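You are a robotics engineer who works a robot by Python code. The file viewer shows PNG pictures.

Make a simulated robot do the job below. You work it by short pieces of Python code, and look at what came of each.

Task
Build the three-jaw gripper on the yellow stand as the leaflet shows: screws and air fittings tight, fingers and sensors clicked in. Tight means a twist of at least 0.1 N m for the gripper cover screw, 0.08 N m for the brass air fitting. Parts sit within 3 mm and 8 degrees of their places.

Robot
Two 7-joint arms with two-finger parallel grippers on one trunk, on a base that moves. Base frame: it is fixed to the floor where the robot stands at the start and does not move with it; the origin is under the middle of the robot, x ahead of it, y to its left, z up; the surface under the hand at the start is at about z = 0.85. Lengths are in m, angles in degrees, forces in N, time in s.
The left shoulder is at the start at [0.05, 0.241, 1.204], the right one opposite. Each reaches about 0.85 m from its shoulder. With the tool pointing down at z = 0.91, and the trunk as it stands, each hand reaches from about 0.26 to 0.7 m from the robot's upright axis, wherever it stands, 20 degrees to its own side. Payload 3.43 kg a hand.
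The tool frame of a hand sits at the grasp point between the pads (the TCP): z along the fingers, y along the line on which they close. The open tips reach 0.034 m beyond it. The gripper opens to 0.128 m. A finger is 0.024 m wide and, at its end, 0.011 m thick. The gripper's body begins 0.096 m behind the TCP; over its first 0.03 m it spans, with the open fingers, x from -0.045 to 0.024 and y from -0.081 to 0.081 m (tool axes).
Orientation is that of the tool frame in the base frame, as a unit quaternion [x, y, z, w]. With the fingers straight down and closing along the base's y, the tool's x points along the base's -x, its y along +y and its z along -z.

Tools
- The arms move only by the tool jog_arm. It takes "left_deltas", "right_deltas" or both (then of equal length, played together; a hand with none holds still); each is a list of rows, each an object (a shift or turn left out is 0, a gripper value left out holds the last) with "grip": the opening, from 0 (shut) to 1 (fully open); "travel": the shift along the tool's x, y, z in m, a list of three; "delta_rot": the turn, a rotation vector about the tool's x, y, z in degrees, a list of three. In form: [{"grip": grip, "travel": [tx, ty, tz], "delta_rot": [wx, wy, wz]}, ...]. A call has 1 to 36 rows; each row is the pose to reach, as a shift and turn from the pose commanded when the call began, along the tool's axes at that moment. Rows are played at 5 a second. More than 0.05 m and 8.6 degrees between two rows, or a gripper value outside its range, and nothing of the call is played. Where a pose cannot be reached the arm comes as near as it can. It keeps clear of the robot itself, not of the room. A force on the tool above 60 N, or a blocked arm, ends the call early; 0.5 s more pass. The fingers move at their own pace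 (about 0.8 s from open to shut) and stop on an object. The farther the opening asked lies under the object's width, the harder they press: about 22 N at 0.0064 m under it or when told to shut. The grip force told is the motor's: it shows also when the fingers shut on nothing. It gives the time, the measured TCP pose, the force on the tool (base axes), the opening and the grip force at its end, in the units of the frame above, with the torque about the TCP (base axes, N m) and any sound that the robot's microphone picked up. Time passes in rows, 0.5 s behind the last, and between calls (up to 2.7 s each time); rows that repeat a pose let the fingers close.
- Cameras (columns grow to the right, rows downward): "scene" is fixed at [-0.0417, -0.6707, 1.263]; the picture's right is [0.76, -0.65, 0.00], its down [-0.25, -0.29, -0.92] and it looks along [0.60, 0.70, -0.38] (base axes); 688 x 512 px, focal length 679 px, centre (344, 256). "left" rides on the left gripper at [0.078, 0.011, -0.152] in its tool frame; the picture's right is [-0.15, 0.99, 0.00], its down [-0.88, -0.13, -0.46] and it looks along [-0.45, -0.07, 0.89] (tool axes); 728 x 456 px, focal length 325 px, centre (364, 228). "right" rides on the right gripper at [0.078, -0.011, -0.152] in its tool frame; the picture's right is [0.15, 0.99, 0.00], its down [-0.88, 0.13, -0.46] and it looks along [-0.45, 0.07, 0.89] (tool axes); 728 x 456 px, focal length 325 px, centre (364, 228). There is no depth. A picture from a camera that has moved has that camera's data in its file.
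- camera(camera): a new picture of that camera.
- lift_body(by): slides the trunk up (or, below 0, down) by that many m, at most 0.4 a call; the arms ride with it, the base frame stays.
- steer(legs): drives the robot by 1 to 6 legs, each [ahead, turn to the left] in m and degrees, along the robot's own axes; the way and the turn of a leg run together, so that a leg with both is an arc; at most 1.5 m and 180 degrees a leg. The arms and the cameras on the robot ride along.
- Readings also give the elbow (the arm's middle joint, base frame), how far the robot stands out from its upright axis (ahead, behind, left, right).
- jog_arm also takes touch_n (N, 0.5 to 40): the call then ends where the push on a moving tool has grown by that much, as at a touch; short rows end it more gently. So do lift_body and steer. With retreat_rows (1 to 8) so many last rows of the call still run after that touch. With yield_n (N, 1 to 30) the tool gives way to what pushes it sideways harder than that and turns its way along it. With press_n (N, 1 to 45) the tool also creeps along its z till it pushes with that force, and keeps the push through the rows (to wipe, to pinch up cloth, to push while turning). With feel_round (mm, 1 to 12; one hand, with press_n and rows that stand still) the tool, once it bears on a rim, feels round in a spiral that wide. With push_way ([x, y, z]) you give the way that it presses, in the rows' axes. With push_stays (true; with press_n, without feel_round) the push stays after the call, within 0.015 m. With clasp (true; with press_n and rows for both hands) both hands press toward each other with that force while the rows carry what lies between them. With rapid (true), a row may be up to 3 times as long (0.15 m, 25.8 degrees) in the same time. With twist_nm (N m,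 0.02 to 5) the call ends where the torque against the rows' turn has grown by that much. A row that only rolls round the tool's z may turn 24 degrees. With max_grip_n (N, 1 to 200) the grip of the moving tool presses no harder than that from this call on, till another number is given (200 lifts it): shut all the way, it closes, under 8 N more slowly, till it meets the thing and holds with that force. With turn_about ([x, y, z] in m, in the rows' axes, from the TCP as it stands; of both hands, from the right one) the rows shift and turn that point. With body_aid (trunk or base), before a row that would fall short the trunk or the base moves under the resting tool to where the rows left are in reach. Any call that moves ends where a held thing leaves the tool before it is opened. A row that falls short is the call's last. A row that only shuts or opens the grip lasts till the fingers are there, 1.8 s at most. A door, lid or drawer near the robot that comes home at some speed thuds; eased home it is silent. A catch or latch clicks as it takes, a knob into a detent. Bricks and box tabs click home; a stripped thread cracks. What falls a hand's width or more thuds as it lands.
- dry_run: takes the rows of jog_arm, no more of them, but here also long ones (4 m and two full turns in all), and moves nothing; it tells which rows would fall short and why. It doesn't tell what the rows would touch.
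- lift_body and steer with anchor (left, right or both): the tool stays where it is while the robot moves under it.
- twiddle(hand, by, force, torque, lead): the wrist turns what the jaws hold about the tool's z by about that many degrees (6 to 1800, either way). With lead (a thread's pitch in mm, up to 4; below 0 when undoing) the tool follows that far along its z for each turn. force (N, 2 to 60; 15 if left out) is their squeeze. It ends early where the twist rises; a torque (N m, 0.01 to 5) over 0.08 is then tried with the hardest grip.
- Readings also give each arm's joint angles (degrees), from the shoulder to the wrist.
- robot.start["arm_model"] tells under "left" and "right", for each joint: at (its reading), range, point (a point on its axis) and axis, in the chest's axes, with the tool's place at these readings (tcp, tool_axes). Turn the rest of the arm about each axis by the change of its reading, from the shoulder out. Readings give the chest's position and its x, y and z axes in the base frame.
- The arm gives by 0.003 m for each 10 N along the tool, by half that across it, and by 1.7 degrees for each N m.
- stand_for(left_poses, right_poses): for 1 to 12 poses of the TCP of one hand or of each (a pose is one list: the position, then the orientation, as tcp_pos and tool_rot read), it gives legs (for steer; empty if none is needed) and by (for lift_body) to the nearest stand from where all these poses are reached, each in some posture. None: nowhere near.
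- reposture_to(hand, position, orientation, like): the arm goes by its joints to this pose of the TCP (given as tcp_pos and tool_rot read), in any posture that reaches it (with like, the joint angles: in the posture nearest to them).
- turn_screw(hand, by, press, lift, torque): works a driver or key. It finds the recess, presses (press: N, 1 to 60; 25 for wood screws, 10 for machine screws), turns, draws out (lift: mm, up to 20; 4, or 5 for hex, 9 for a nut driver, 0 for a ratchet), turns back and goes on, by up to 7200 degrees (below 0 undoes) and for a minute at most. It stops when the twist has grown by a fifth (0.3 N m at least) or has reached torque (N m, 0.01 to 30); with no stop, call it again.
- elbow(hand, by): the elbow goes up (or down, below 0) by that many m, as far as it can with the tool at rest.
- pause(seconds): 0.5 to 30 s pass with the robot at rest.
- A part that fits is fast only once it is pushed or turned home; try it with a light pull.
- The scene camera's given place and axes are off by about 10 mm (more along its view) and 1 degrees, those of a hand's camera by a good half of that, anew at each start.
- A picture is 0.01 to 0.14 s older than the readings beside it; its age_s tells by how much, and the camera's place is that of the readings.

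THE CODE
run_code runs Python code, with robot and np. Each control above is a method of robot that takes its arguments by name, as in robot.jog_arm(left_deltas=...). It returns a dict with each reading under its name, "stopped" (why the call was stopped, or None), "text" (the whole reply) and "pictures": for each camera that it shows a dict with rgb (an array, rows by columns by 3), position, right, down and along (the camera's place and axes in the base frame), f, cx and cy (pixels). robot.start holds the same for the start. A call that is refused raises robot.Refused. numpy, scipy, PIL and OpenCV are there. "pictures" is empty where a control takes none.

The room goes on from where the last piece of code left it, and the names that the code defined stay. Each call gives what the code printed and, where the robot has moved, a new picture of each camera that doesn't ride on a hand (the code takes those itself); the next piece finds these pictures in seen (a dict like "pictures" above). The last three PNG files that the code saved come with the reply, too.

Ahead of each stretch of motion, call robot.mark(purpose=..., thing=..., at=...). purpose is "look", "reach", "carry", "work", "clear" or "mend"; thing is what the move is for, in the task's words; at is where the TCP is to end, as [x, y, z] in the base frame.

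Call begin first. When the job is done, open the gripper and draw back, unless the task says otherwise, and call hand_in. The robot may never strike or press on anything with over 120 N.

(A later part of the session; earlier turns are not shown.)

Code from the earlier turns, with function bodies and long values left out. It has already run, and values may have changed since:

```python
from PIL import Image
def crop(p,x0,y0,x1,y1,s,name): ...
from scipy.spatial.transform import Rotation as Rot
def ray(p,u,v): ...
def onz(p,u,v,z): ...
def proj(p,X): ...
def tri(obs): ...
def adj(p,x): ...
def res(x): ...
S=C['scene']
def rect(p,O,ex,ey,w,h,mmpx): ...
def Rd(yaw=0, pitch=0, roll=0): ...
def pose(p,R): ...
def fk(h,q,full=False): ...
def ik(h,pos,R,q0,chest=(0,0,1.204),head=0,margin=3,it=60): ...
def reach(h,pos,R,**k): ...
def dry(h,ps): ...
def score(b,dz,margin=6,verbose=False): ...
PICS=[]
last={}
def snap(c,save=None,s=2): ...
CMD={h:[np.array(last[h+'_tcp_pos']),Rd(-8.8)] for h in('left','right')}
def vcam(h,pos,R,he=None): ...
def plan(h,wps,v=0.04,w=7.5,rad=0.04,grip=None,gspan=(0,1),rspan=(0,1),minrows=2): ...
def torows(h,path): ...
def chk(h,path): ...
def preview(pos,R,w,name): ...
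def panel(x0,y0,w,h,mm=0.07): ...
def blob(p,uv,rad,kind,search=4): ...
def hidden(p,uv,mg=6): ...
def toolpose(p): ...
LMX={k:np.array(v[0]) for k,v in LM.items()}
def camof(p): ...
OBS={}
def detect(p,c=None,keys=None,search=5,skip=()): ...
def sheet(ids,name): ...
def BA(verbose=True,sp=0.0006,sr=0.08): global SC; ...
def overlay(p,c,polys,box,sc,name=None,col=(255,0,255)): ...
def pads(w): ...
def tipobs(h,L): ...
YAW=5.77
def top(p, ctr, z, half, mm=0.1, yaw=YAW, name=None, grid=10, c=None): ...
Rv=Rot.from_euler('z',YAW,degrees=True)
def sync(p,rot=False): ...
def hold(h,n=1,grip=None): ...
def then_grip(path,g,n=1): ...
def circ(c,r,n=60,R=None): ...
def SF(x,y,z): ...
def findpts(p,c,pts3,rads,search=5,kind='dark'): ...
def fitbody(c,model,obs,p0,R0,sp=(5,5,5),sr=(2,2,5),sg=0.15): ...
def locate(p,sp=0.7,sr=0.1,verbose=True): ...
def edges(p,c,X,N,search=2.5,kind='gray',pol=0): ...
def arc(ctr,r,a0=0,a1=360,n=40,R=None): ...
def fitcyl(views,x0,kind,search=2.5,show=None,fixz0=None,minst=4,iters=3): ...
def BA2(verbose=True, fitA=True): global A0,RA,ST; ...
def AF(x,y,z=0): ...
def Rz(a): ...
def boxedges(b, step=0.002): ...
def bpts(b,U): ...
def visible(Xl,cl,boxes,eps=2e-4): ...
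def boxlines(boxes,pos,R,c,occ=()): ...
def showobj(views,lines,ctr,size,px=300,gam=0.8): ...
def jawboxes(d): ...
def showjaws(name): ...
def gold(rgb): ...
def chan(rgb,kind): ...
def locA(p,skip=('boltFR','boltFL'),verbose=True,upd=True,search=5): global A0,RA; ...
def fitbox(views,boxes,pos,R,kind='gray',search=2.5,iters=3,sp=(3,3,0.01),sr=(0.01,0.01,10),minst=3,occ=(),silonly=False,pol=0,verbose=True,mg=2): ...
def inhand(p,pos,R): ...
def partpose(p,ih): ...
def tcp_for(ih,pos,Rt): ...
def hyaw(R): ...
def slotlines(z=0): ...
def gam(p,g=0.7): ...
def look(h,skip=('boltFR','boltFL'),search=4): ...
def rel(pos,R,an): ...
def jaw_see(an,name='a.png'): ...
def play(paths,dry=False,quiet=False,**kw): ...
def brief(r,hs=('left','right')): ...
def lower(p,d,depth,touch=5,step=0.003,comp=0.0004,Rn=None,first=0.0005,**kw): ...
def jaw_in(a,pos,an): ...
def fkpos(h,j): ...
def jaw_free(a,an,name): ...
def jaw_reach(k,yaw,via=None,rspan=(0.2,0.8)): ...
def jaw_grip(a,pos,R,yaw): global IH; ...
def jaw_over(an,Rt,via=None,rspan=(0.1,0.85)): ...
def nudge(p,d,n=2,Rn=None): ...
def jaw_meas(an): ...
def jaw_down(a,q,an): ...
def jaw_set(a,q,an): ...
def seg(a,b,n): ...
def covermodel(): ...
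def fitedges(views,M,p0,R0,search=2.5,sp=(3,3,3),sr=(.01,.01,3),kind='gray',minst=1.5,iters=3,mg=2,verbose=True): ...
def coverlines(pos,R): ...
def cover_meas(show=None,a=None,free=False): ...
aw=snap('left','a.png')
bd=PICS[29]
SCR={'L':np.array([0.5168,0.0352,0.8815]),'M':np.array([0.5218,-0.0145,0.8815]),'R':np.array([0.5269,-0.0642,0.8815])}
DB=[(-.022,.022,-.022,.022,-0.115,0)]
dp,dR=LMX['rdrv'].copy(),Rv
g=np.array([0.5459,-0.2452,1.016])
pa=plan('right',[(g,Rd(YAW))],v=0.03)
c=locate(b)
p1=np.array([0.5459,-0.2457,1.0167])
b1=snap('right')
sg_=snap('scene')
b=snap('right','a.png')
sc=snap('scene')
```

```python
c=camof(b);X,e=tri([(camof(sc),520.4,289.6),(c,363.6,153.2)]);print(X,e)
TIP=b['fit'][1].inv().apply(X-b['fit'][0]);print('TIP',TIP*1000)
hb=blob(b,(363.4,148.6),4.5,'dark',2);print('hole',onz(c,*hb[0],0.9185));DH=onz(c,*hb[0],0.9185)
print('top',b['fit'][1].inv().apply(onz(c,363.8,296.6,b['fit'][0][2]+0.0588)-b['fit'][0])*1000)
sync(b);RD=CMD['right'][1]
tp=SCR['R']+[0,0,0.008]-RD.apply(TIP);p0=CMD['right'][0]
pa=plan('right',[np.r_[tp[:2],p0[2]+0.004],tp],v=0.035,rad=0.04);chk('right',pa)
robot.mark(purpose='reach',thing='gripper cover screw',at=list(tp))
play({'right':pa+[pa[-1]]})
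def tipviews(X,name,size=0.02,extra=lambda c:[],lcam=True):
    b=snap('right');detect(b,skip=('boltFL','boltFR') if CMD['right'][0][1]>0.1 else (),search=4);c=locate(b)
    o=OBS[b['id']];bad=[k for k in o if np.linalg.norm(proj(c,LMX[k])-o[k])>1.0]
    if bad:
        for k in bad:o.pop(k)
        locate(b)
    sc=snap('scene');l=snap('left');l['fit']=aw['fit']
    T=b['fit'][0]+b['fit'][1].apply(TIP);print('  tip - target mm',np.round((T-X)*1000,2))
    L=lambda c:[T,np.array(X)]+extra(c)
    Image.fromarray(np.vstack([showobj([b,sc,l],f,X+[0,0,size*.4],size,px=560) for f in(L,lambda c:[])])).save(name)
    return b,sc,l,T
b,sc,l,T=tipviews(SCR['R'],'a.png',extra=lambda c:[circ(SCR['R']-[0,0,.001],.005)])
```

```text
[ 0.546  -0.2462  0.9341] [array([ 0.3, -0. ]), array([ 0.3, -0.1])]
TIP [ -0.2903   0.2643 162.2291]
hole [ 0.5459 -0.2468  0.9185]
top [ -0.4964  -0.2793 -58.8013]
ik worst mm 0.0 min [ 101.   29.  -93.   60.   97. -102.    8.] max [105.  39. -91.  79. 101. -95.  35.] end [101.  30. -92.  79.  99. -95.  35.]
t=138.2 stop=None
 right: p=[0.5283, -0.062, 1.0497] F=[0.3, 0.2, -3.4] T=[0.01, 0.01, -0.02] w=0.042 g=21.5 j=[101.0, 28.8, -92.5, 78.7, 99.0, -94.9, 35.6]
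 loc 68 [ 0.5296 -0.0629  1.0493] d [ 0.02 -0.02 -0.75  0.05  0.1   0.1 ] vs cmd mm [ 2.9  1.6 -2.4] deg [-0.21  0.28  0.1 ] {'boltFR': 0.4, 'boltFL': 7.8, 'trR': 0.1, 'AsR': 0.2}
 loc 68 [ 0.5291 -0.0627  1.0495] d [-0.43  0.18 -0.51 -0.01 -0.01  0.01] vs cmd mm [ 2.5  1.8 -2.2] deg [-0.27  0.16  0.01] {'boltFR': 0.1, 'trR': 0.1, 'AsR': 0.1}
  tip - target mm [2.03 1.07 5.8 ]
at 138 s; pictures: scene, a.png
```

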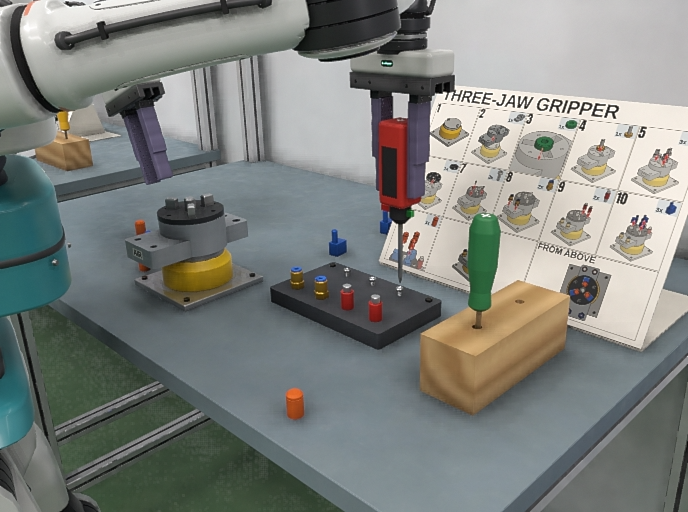

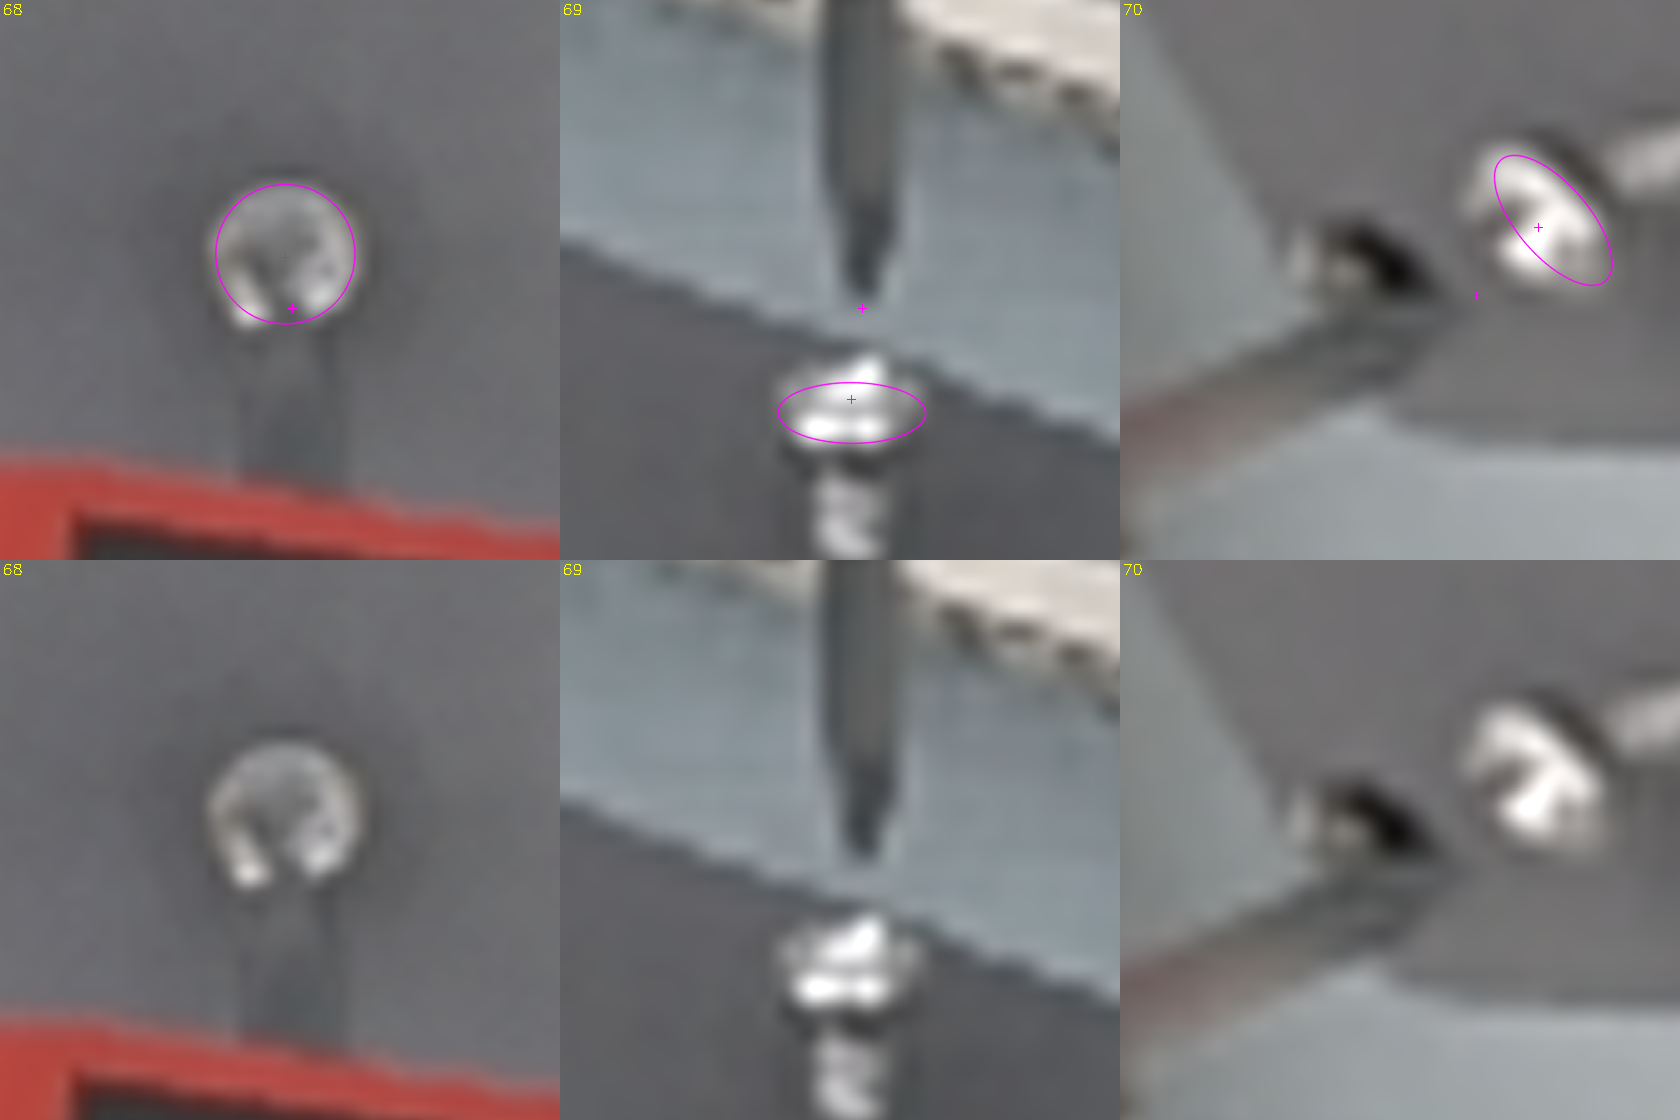

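```python
TIP=np.array([-0.0003,0.0002,0.1618])
d=SCR['R']-T;d[2]=0;nudge(b,d*0.9)
b,sc,l,T=tipviews(SCR['R'],'a.png')
def after(r,h='right'):
    brief(r,(h,));CMD[h]=[np.array(r[h+'_tcp_pos']),Rot.from_quat(r[h+'_tool_rot'])];print('  lean deg',np.round(np.degrees((CMD[h][1]*Rd(hyaw(CMD[h][1])).inv()).as_rotvec()),2),'yaw',round(hyaw(CMD[h][1]),2))
if np.hypot(*(T-SCR['R'])[:2])<0.0013:
    robot.mark(purpose='work',thing='gripper cover screw',at=list(CMD['right'][0]+[0,0,0.012]))
    try: r=robot.turn_screw(hand='right',by=0,press=5,lift=20)
    except robot.Refused as ex:
        print('refused',ex);r=None
    if r:
        after(r);b,sc,l,T=tipviews(SCR['R'],'b.png',size=0.03)
```

```text
nudge mm [-1.83 -0.96  0.  ]
 loc 71 [ 0.5275 -0.0642  1.0489] d [-0.13  0.02  0.32  0.03  0.1   0.12] vs cmd mm [ 0.2 -0.6 -0.6] deg [-0.19  0.25  0.08] {'boltFR': 0.3, 'boltFL': 8.0, 'trR': 0.1, 'AsR': 0.2}
 loc 71 [ 0.5271 -0.0642  1.0491] d [-0.49  0.05  0.44  0.03  0.01  0.04] vs cmd mm [-0.2 -0.5 -0.5] deg [-0.19  0.16  0.01] {'boltFR': 0.1, 'trR': 0.0, 'AsR': 0.1}
  tip - target mm [ 0.04 -0.28  5.76]
refused too small a turn
at 139 s; pictures: scene, a.png
```

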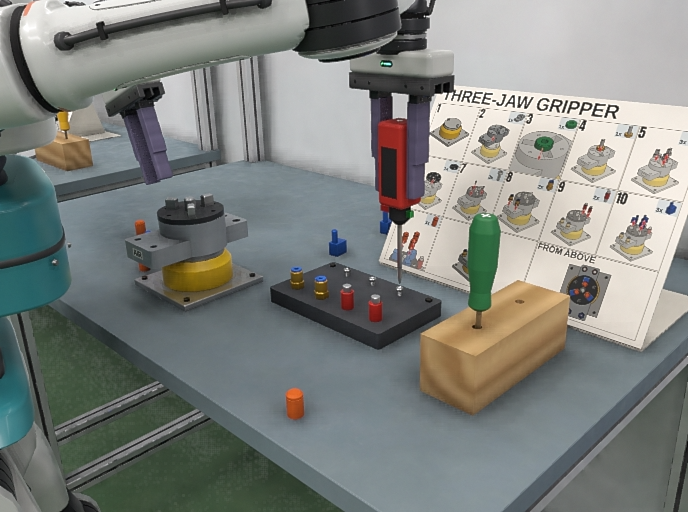

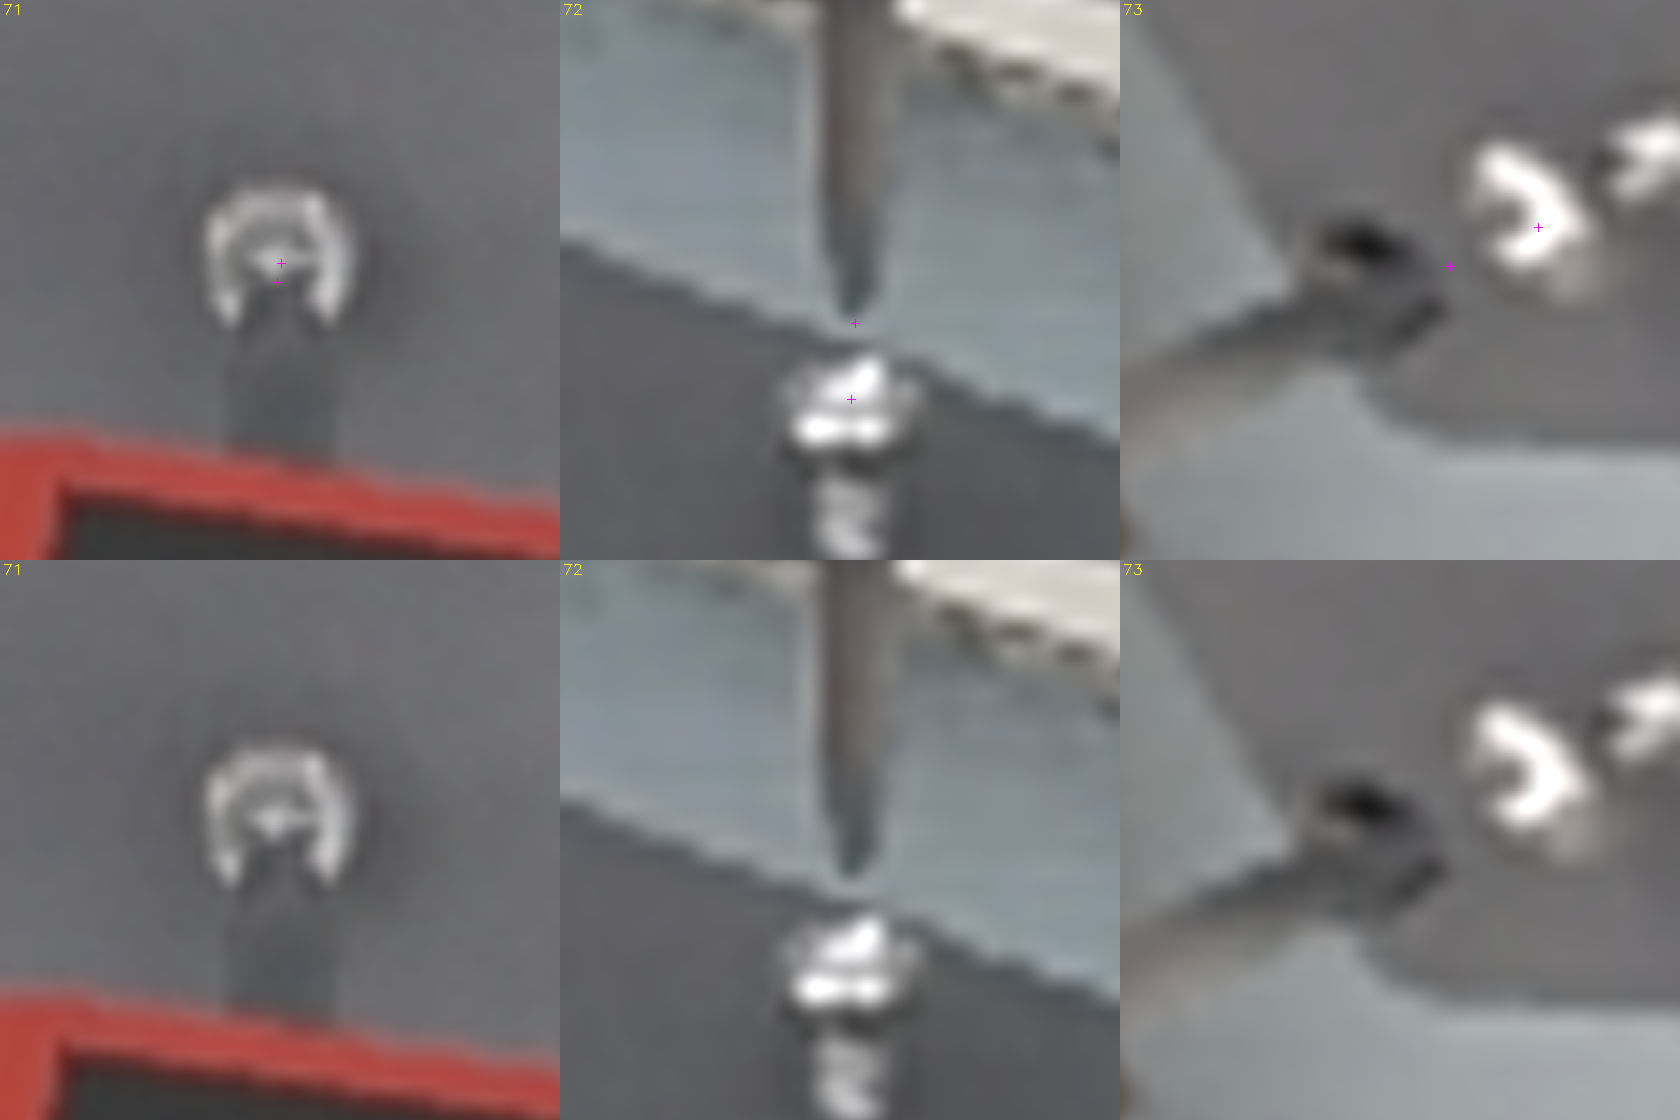

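```python
def lookc(h,skip=(),search=4,verbose=True):
    p=snap(h);detect(p,skip=skip,search=search);c=locate(p,verbose=False);o=OBS[p['id']]
    for _ in range(3):
        e={k:np.linalg.norm(proj(c,LMX[k])-o[k]) for k in o}
        if not e or max(e.values())<0.9:break
        o.pop(max(e,key=e.get));c=locate(p,verbose=False)
    if verbose:print('  ',h,p['id'],p['fit'][0],'vs cmd',np.round((p['fit'][0]-CMD[h][0])*1000,1),{k:round(float(np.linalg.norm(proj(c,LMX[k])-o[k])),1) for k in o})
    return p
def tipviews(X,name,size=0.02,extra=lambda c:[],up=.4):
    b=lookc('right');sc=snap('scene');l=lookc('left',skip=('boltFR','boltNR'),verbose=False)
    T=b['fit'][0]+b['fit'][1].apply(TIP);print('  tip - target mm',np.round((T-X)*1000,2))
    L=lambda c:[T,np.array(X)]+extra(c)
    if name:Image.fromarray(np.vstack([showobj([b,sc,l],f,X+[0,0,size*up],size,px=520) for f in(L,lambda c:[])])).save(name)
    return b,sc,l,T
r=robot.turn_screw(hand='right',by=30,press=5,lift=20)
after(r);b,sc,l,T=tipviews(SCR['R'],'b.png',size=0.03)
```

```text
t=232.4 stop=the bit has found no recess
 right: p=[0.5245, -0.0623, 1.0427] F=[-0.1, 0.0, -3.6] T=[-0.02, 0.0, -0.02] w=0.042 g=22.1 j=[97.2, 29.3, -87.6, 80.0, 95.3, -97.1, 102.6]
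 turned: 0.0 | stopped: the bit has found no recess
  lean deg [0.02 0.26 0.  ] yaw -60.16
   right 74 [ 0.5249 -0.0626  1.0428] vs cmd [ 0.4 -0.3  0.1] {'or3': 0.2}
  tip - target mm [-2.48  1.15 -0.51]
at 232 s; pictures: scene, b.png
```

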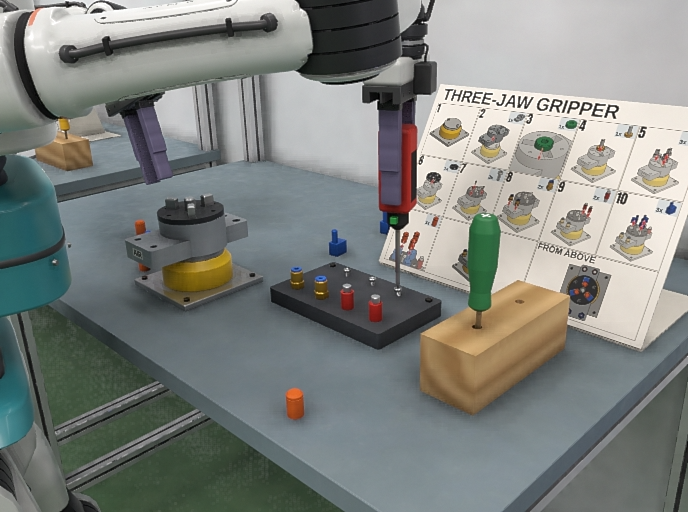

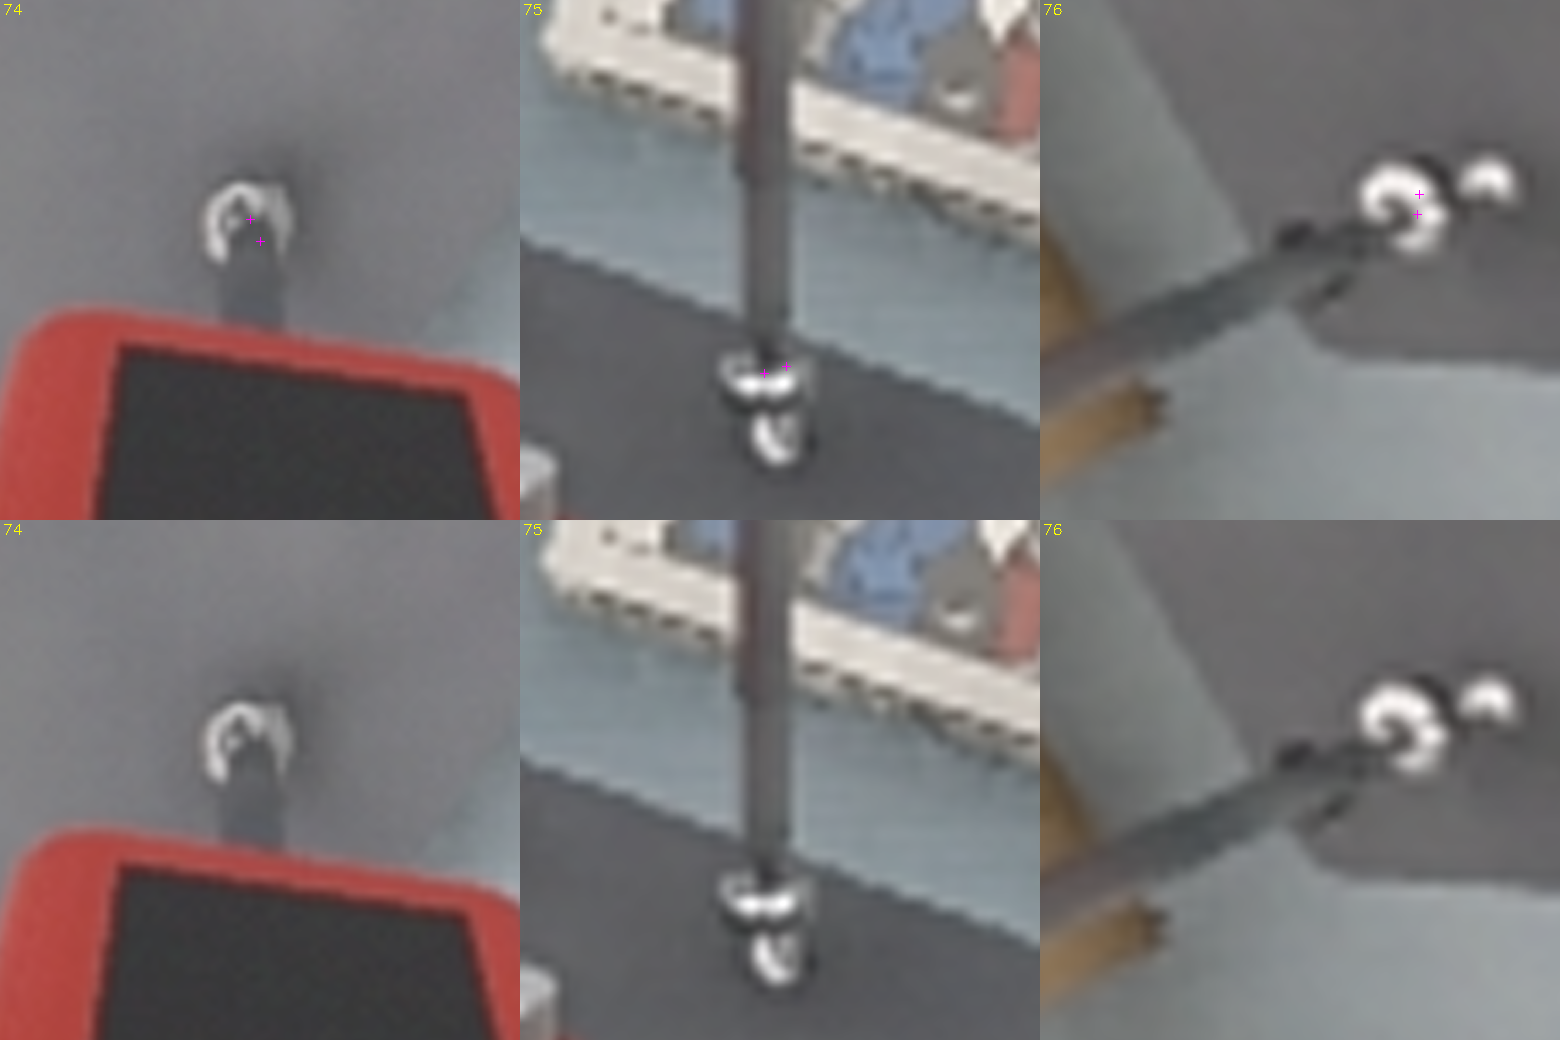

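```python
sync(b);d=SCR['R']-T;d[2]=0;p1=CMD['right'][0]+d*0.9
robot.mark(purpose='mend',thing='gripper cover screw',at=list(p1-[0,0,0.003]))
play({'right':[(CMD['right'][0]+d*0.45,CMD['right'][1],None),(p1,CMD['right'][1],None)]+[(p1-[0,0,z],CMD['right'][1],None) for z in(0.0007,0.0014,0.002,0.002)]})
b,sc,l,T=tipviews(SCR['R'],'b.png',size=0.02,up=0)
```

```text
t=233.9 stop=None
 right: p=[0.527, -0.0623, 1.0423] F=[-0.1, -0.5, -3.8] T=[0.01, 0.0, 0.02] w=0.042 g=22.3 j=[97.0, 29.2, -87.6, 79.4, 95.1, -97.0, 102.1]
   right 77 [ 0.5276 -0.0639  1.0423] vs cmd [ 0.4 -0.2  1.5] {'or3': 0.2}
  tip - target mm [-0.03  0.09 -1.05]
at 234 s; pictures: scene, b.png
```

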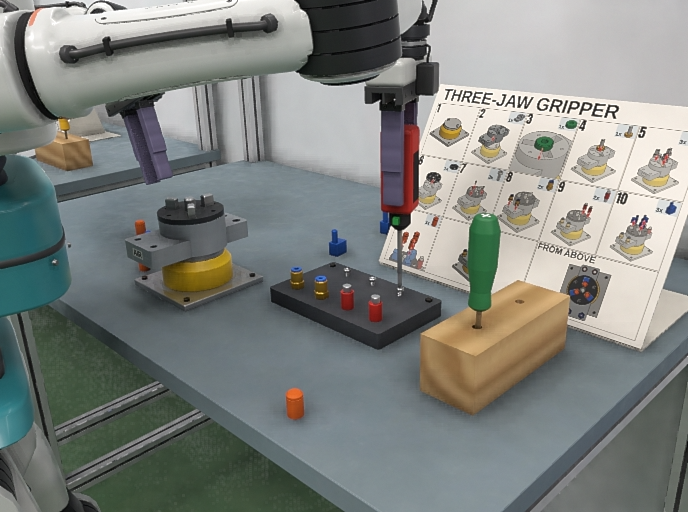

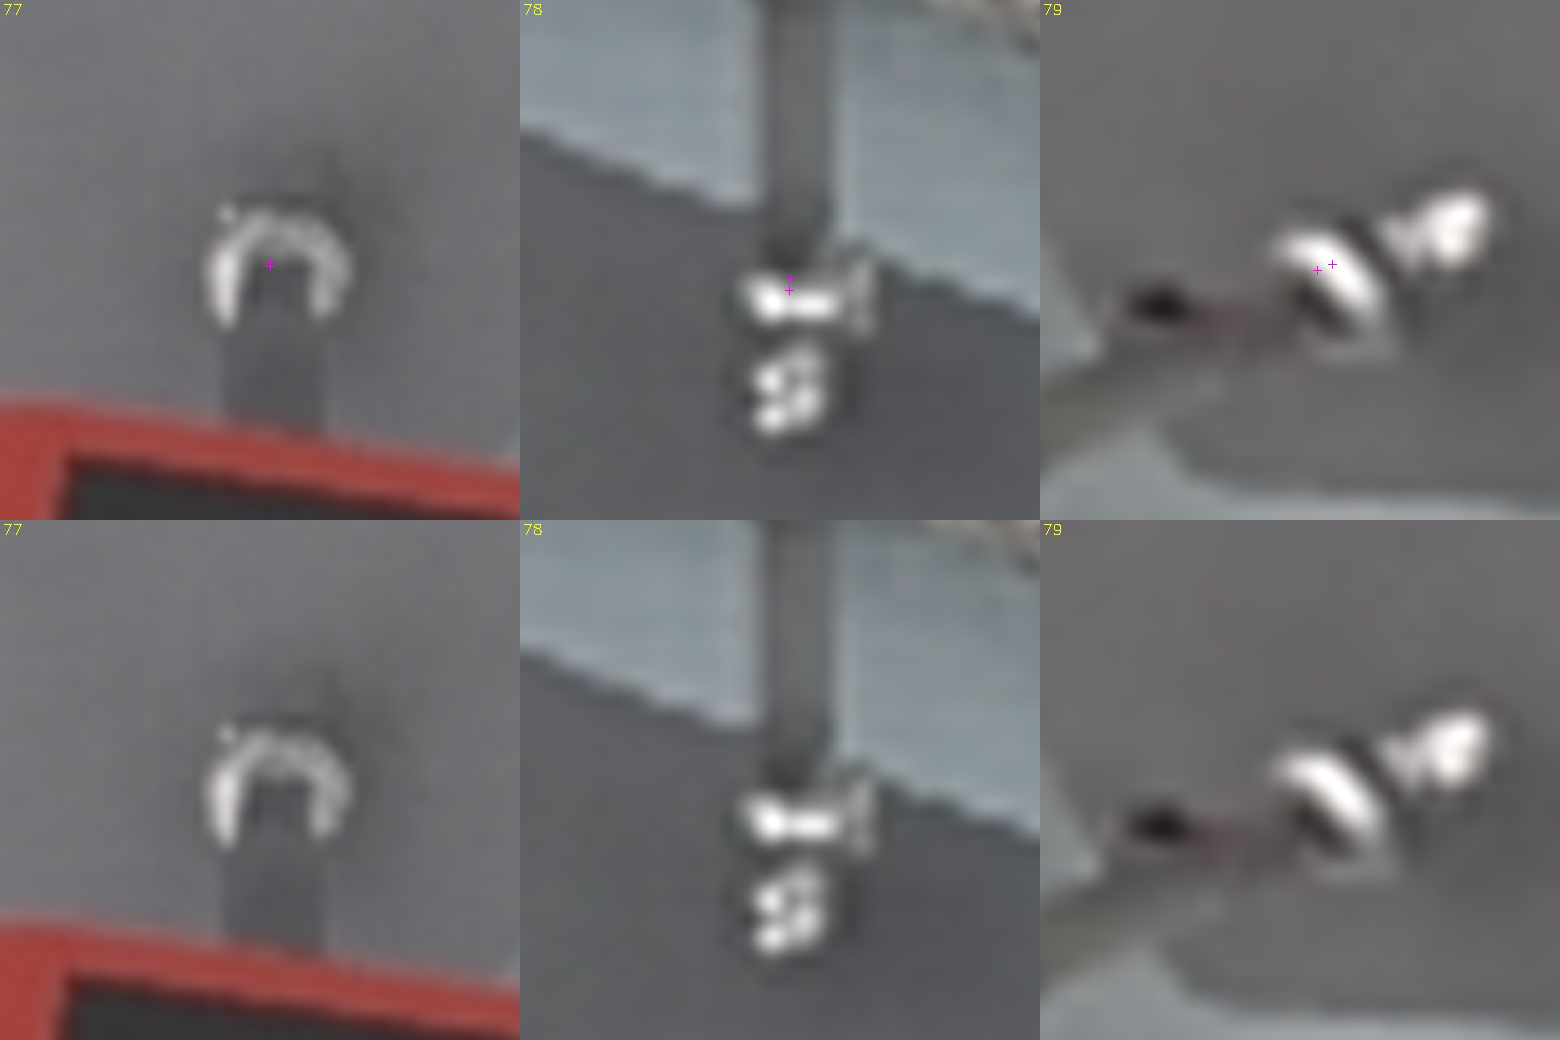

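```python
sync(b)
r=play({'right':hold('right',5)},press_n=6)
b,sc,l,T=tipviews(SCR['R'],'b.png',size=0.02,up=0)
```

```text
t=235.2 stop=None
 right: p=[0.5281, -0.0619, 1.0401] F=[0.3, 1.0, 2.5] T=[-0.02, 0.03, 0.0] w=0.0421 g=22.3 j=[96.8, 29.1, -87.6, 79.3, 94.9, -96.9, 102.0]
   right 80 [ 0.5278 -0.0639  1.0404] vs cmd [0.2 0.  0.3] {'or3': 0.2}
  tip - target mm [ 0.4   0.04 -2.92]
at 236 s; pictures: scene, b.png
```

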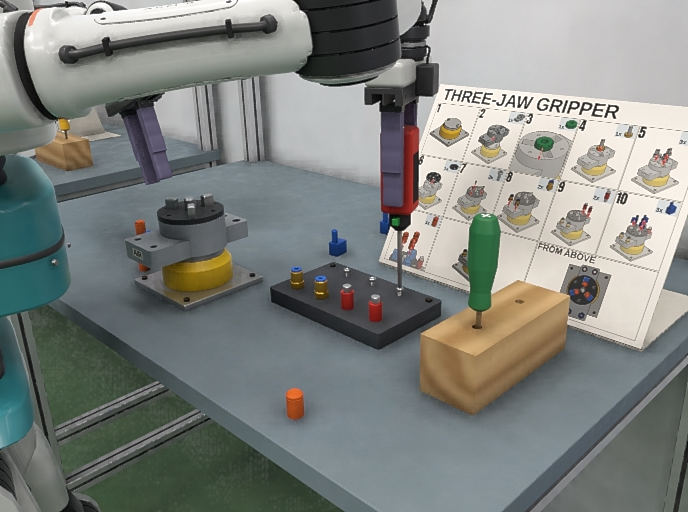

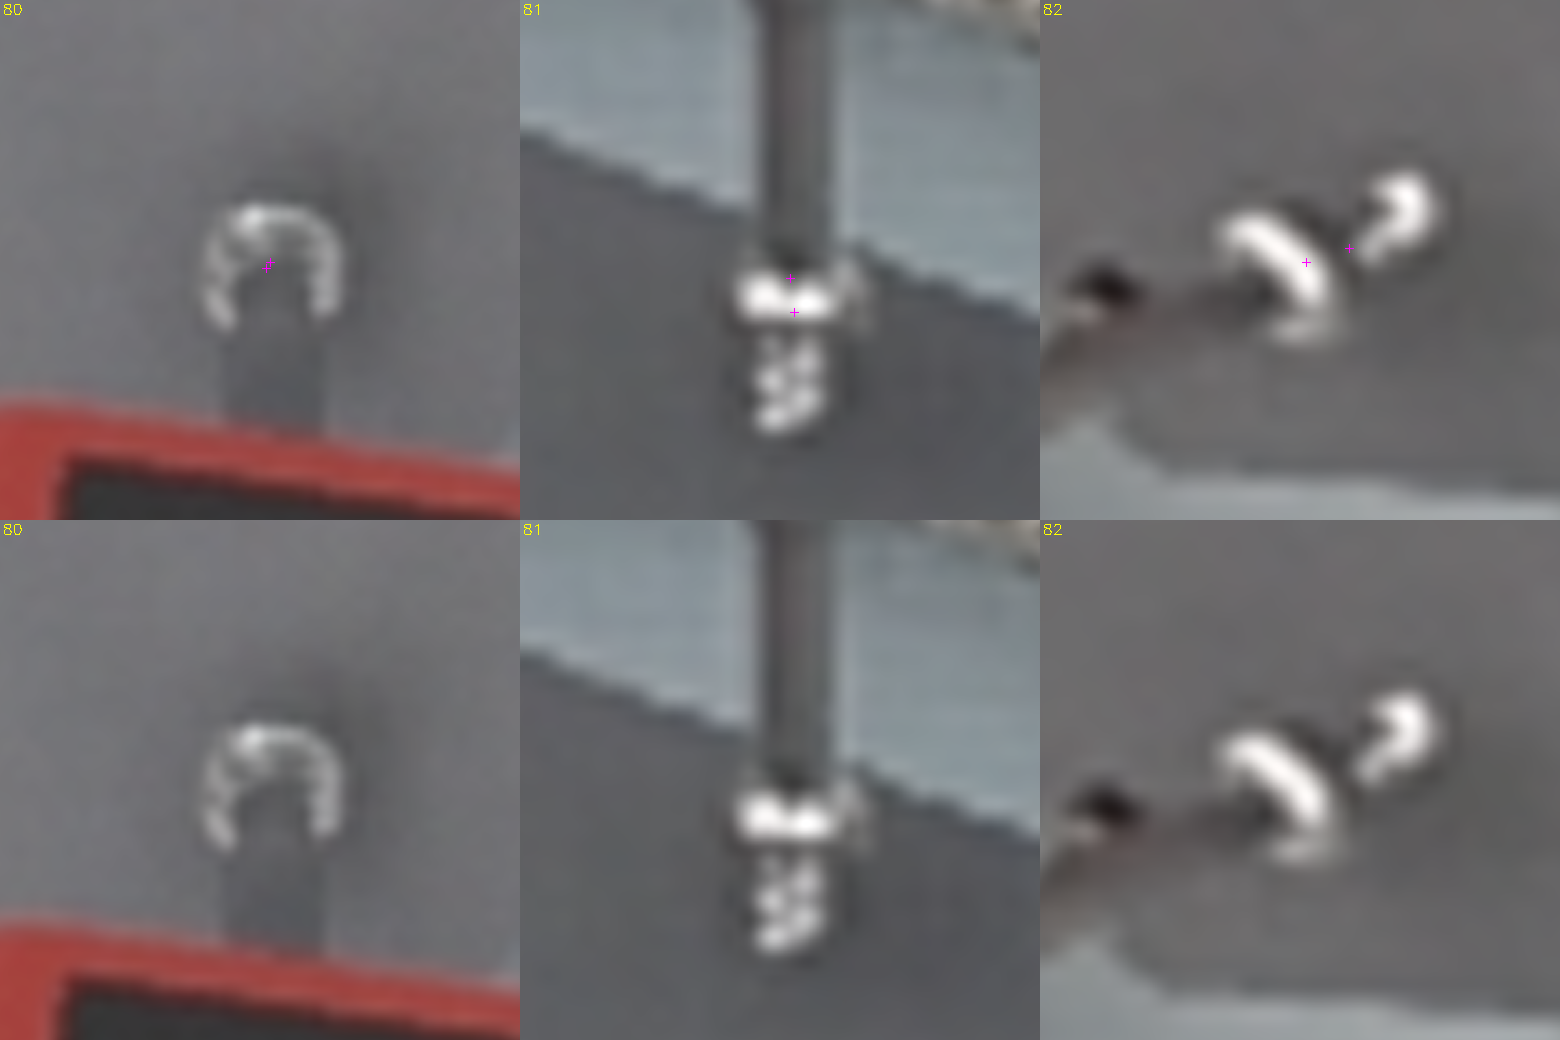

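```python
CMD['right'][0]=b['fit'][0]-[0,0,0.0018]
robot.mark(purpose='carry',thing='gripper cover screw',at=list(AF(18,-31.2,0)+[0,0,0.19]))
play({'right':plan('right',[CMD['right'][0]+[0,0,0.026]],v=0.006)})
b,sc,l,T=tipviews(SCR['R'],'b.png',size=0.026,up=.35)
```

```text
t=237.2 stop=None
 right: p=[0.5269, -0.0631, 1.0625] F=[-0.6, -0.1, -3.0] T=[0.0, -0.01, -0.05] w=0.0421 g=21.7 j=[98.7, 28.6, -86.3, 78.1, 96.1, -99.5, 101.8]
   right 83 [ 0.5273 -0.064   1.0632] vs cmd [-0.5 -0.2 -1.4] {'or3': 0.2}
  tip - target mm [-0.24 -0.25 19.86]
at 237 s; pictures: scene, b.png
```

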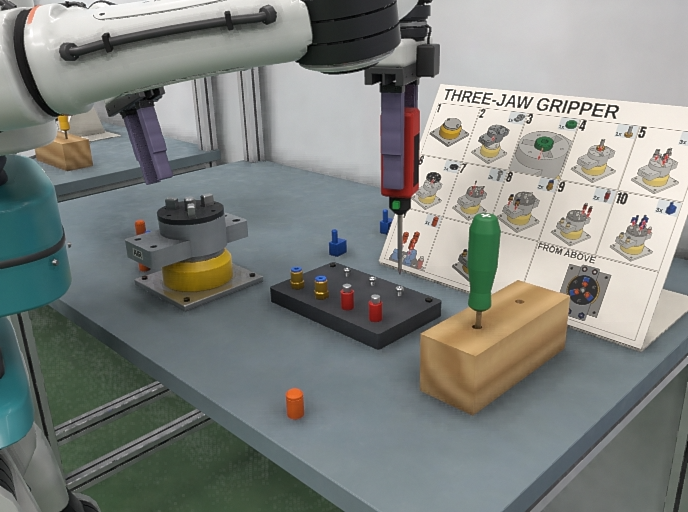

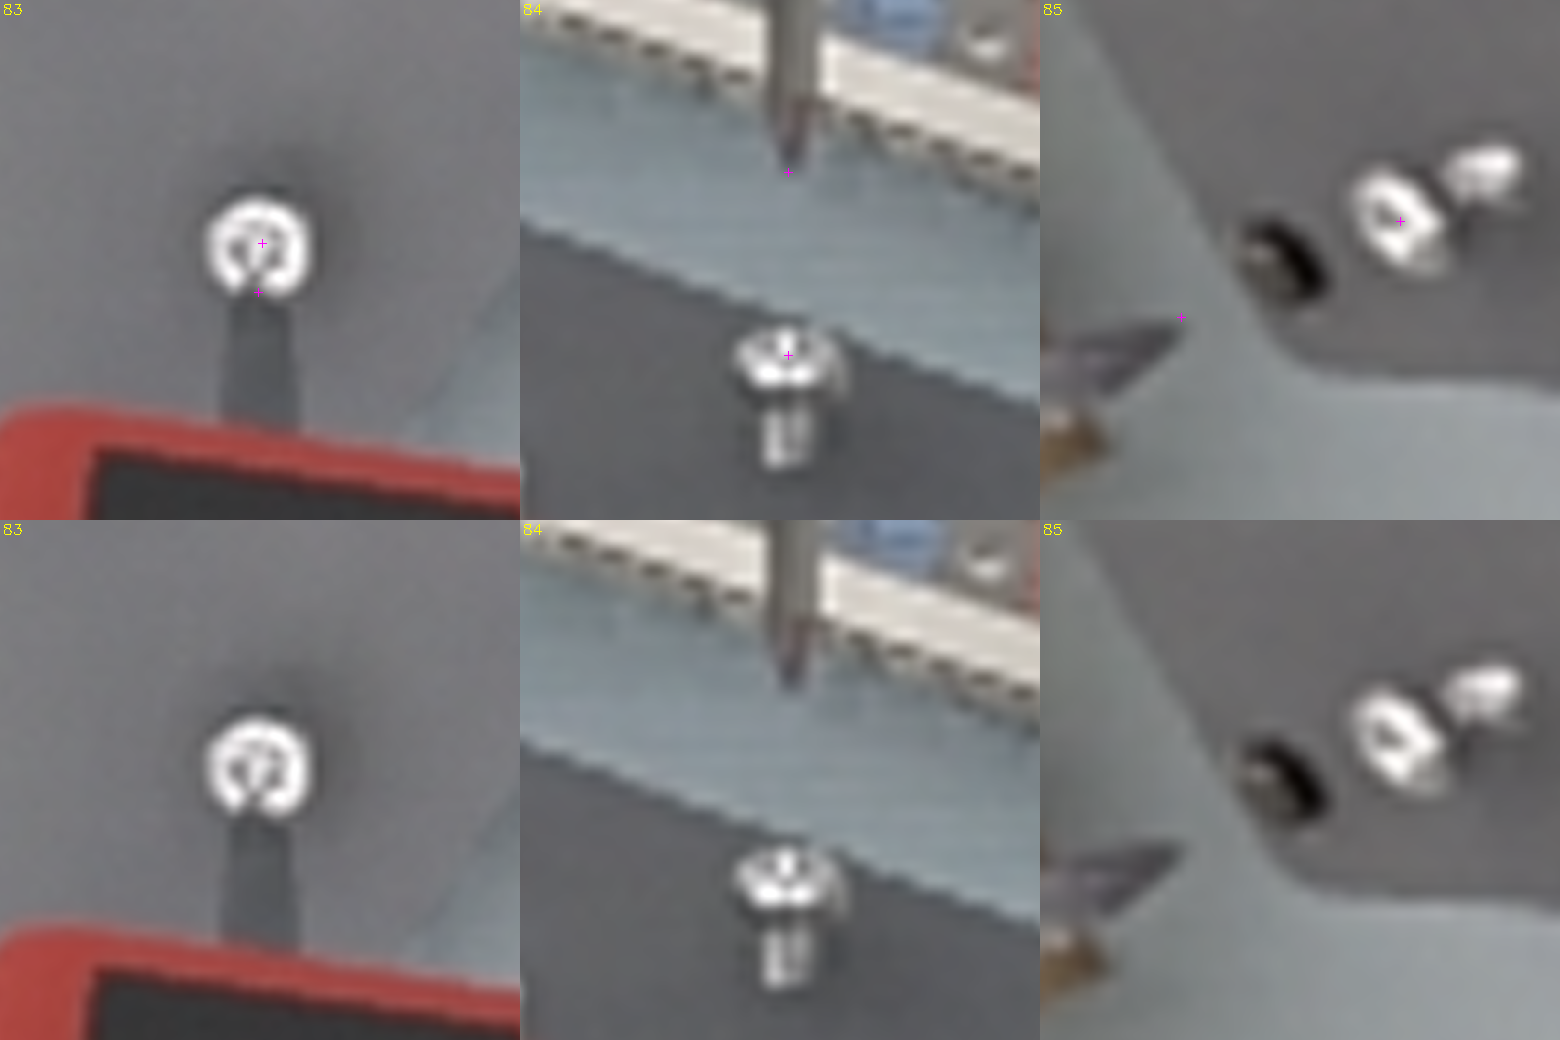

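```python
sync(b);d=SCR['R']-T;p1=CMD['right'][0]+[d[0],d[1],d[2]-0.0015]
robot.mark(purpose='mend',thing='gripper cover screw',at=list(p1))
play({'right':plan('right',[p1],v=0.007)},quiet=True)
r=play({'right':hold('right',4)},press_n=8)
b,sc,l,T=tipviews(SCR['R'],None)
p0,R0=CMD['right'];tipw=p0+R0.apply(TIP)
pa=[(tipw-(Rz(an)*R0).apply(TIP),Rz(an)*R0,None) for an in np.linspace(0,66,10)[1:]]
r=play({'right':pa+[pa[-1]]*2},press_n=8)
b,sc,l,T=tipviews(SCR['R'],'b.png',size=0.02,up=0)
```

```text
t=239.4 stop=None
 right: p=[0.5269, -0.0624, 1.0396] F=[-0.4, -0.6, 5.1] T=[0.03, 0.03, 0.01] w=0.0421 g=22.3 j=[96.3, 29.3, -86.7, 79.6, 94.4, -97.3, 102.1]
   right 86 [ 0.5271 -0.0641  1.0403] vs cmd [-0.4 -0.3  0.7] {'or3': 0.2}
  tip - target mm [ 0.08 -0.21 -3.03]
t=242.6 stop=None
 right: p=[0.5263, -0.0618, 1.0412] F=[-0.8, 0.0, 4.7] T=[-0.05, 0.1, 0.02] w=0.0417 g=22.4 j=[94.2, 28.8, -83.5, 79.3, 92.0, -99.5, 36.3]
   right 89 [ 0.5274 -0.0624  1.0404] vs cmd [ 0.2  1.1 -0.8] {'boltFR': 0.1, 'trR': 0.1}
  tip - target mm [ 0.07  0.61 -2.85]
at 243 s; pictures: scene, b.png
```

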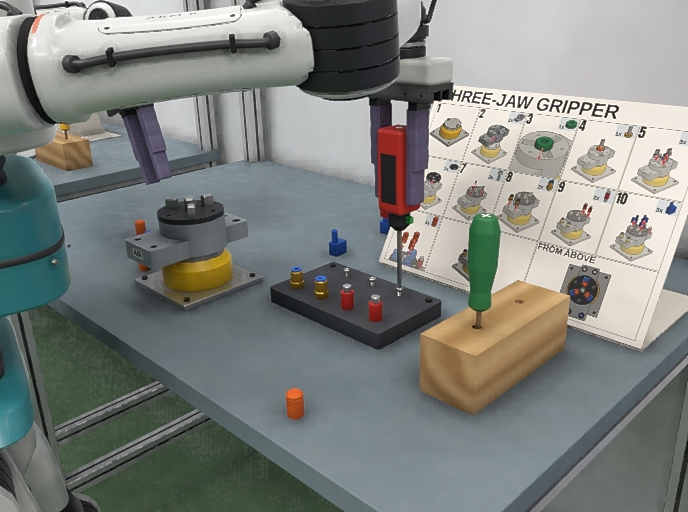

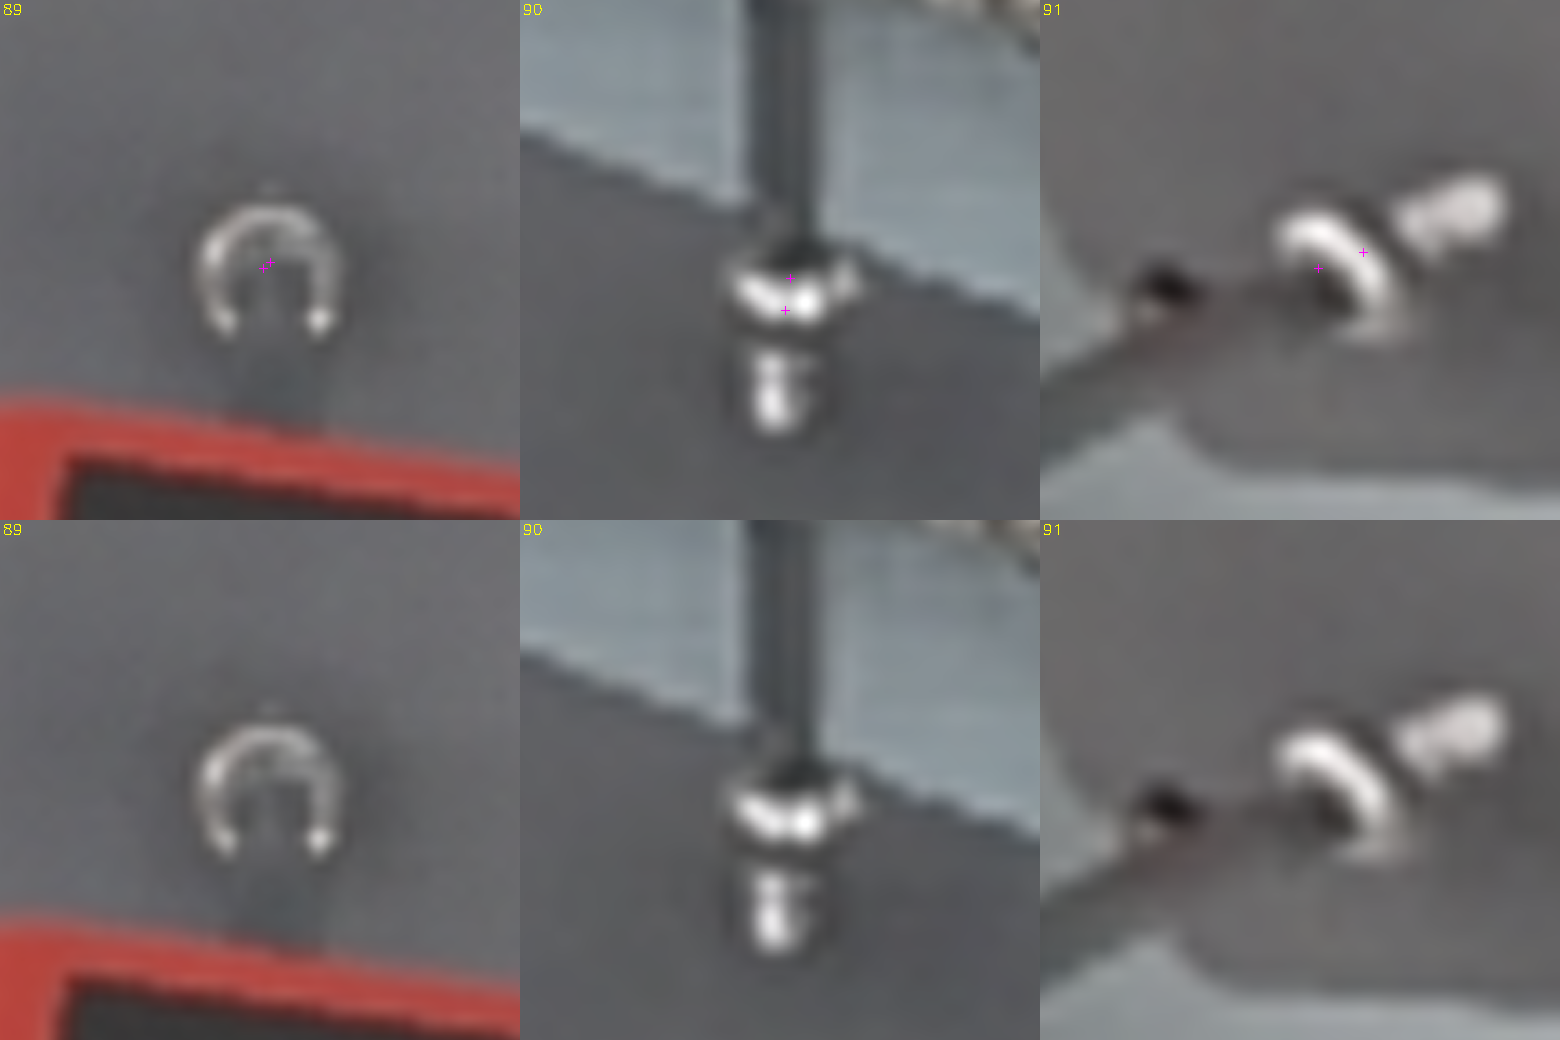

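```python
CMD['right'][0]=b['fit'][0]-[0,0,0.0024];CMD['right'][1]=Rd(YAW) if (CMD['right'][1]*Rd(YAW).inv()).magnitude()<0.0 else CMD['right'][1]
p0=CMD['right'][0]
r=play({'right':[(p0+[0,-0.0004,z],CMD['right'][1],None) for z in np.linspace(0.001,0.0095,10)]+[(p0+[0,-0.0004,0.0095],CMD['right'][1],None)]*2})
b,sc,l,T=tipviews(SCR['R'],'b.png',size=0.02,up=0)
```

```text
t=248.0 stop=None
 right: p=[0.5283, -0.0626, 1.0459] F=[0.7, 0.1, -3.1] T=[-0.02, -0.04, 0.01] w=0.0417 g=22.0 j=[94.6, 28.7, -83.1, 79.1, 92.3, -100.2, 36.3]
   right 92 [ 0.5277 -0.0628  1.0455] vs cmd [ 0.3 -0.  -2. ] {'boltFR': 0.1, 'trR': 0.1}
  tip - target mm [0.19 0.57 2.21]
at 248 s; pictures: scene, b.png
```

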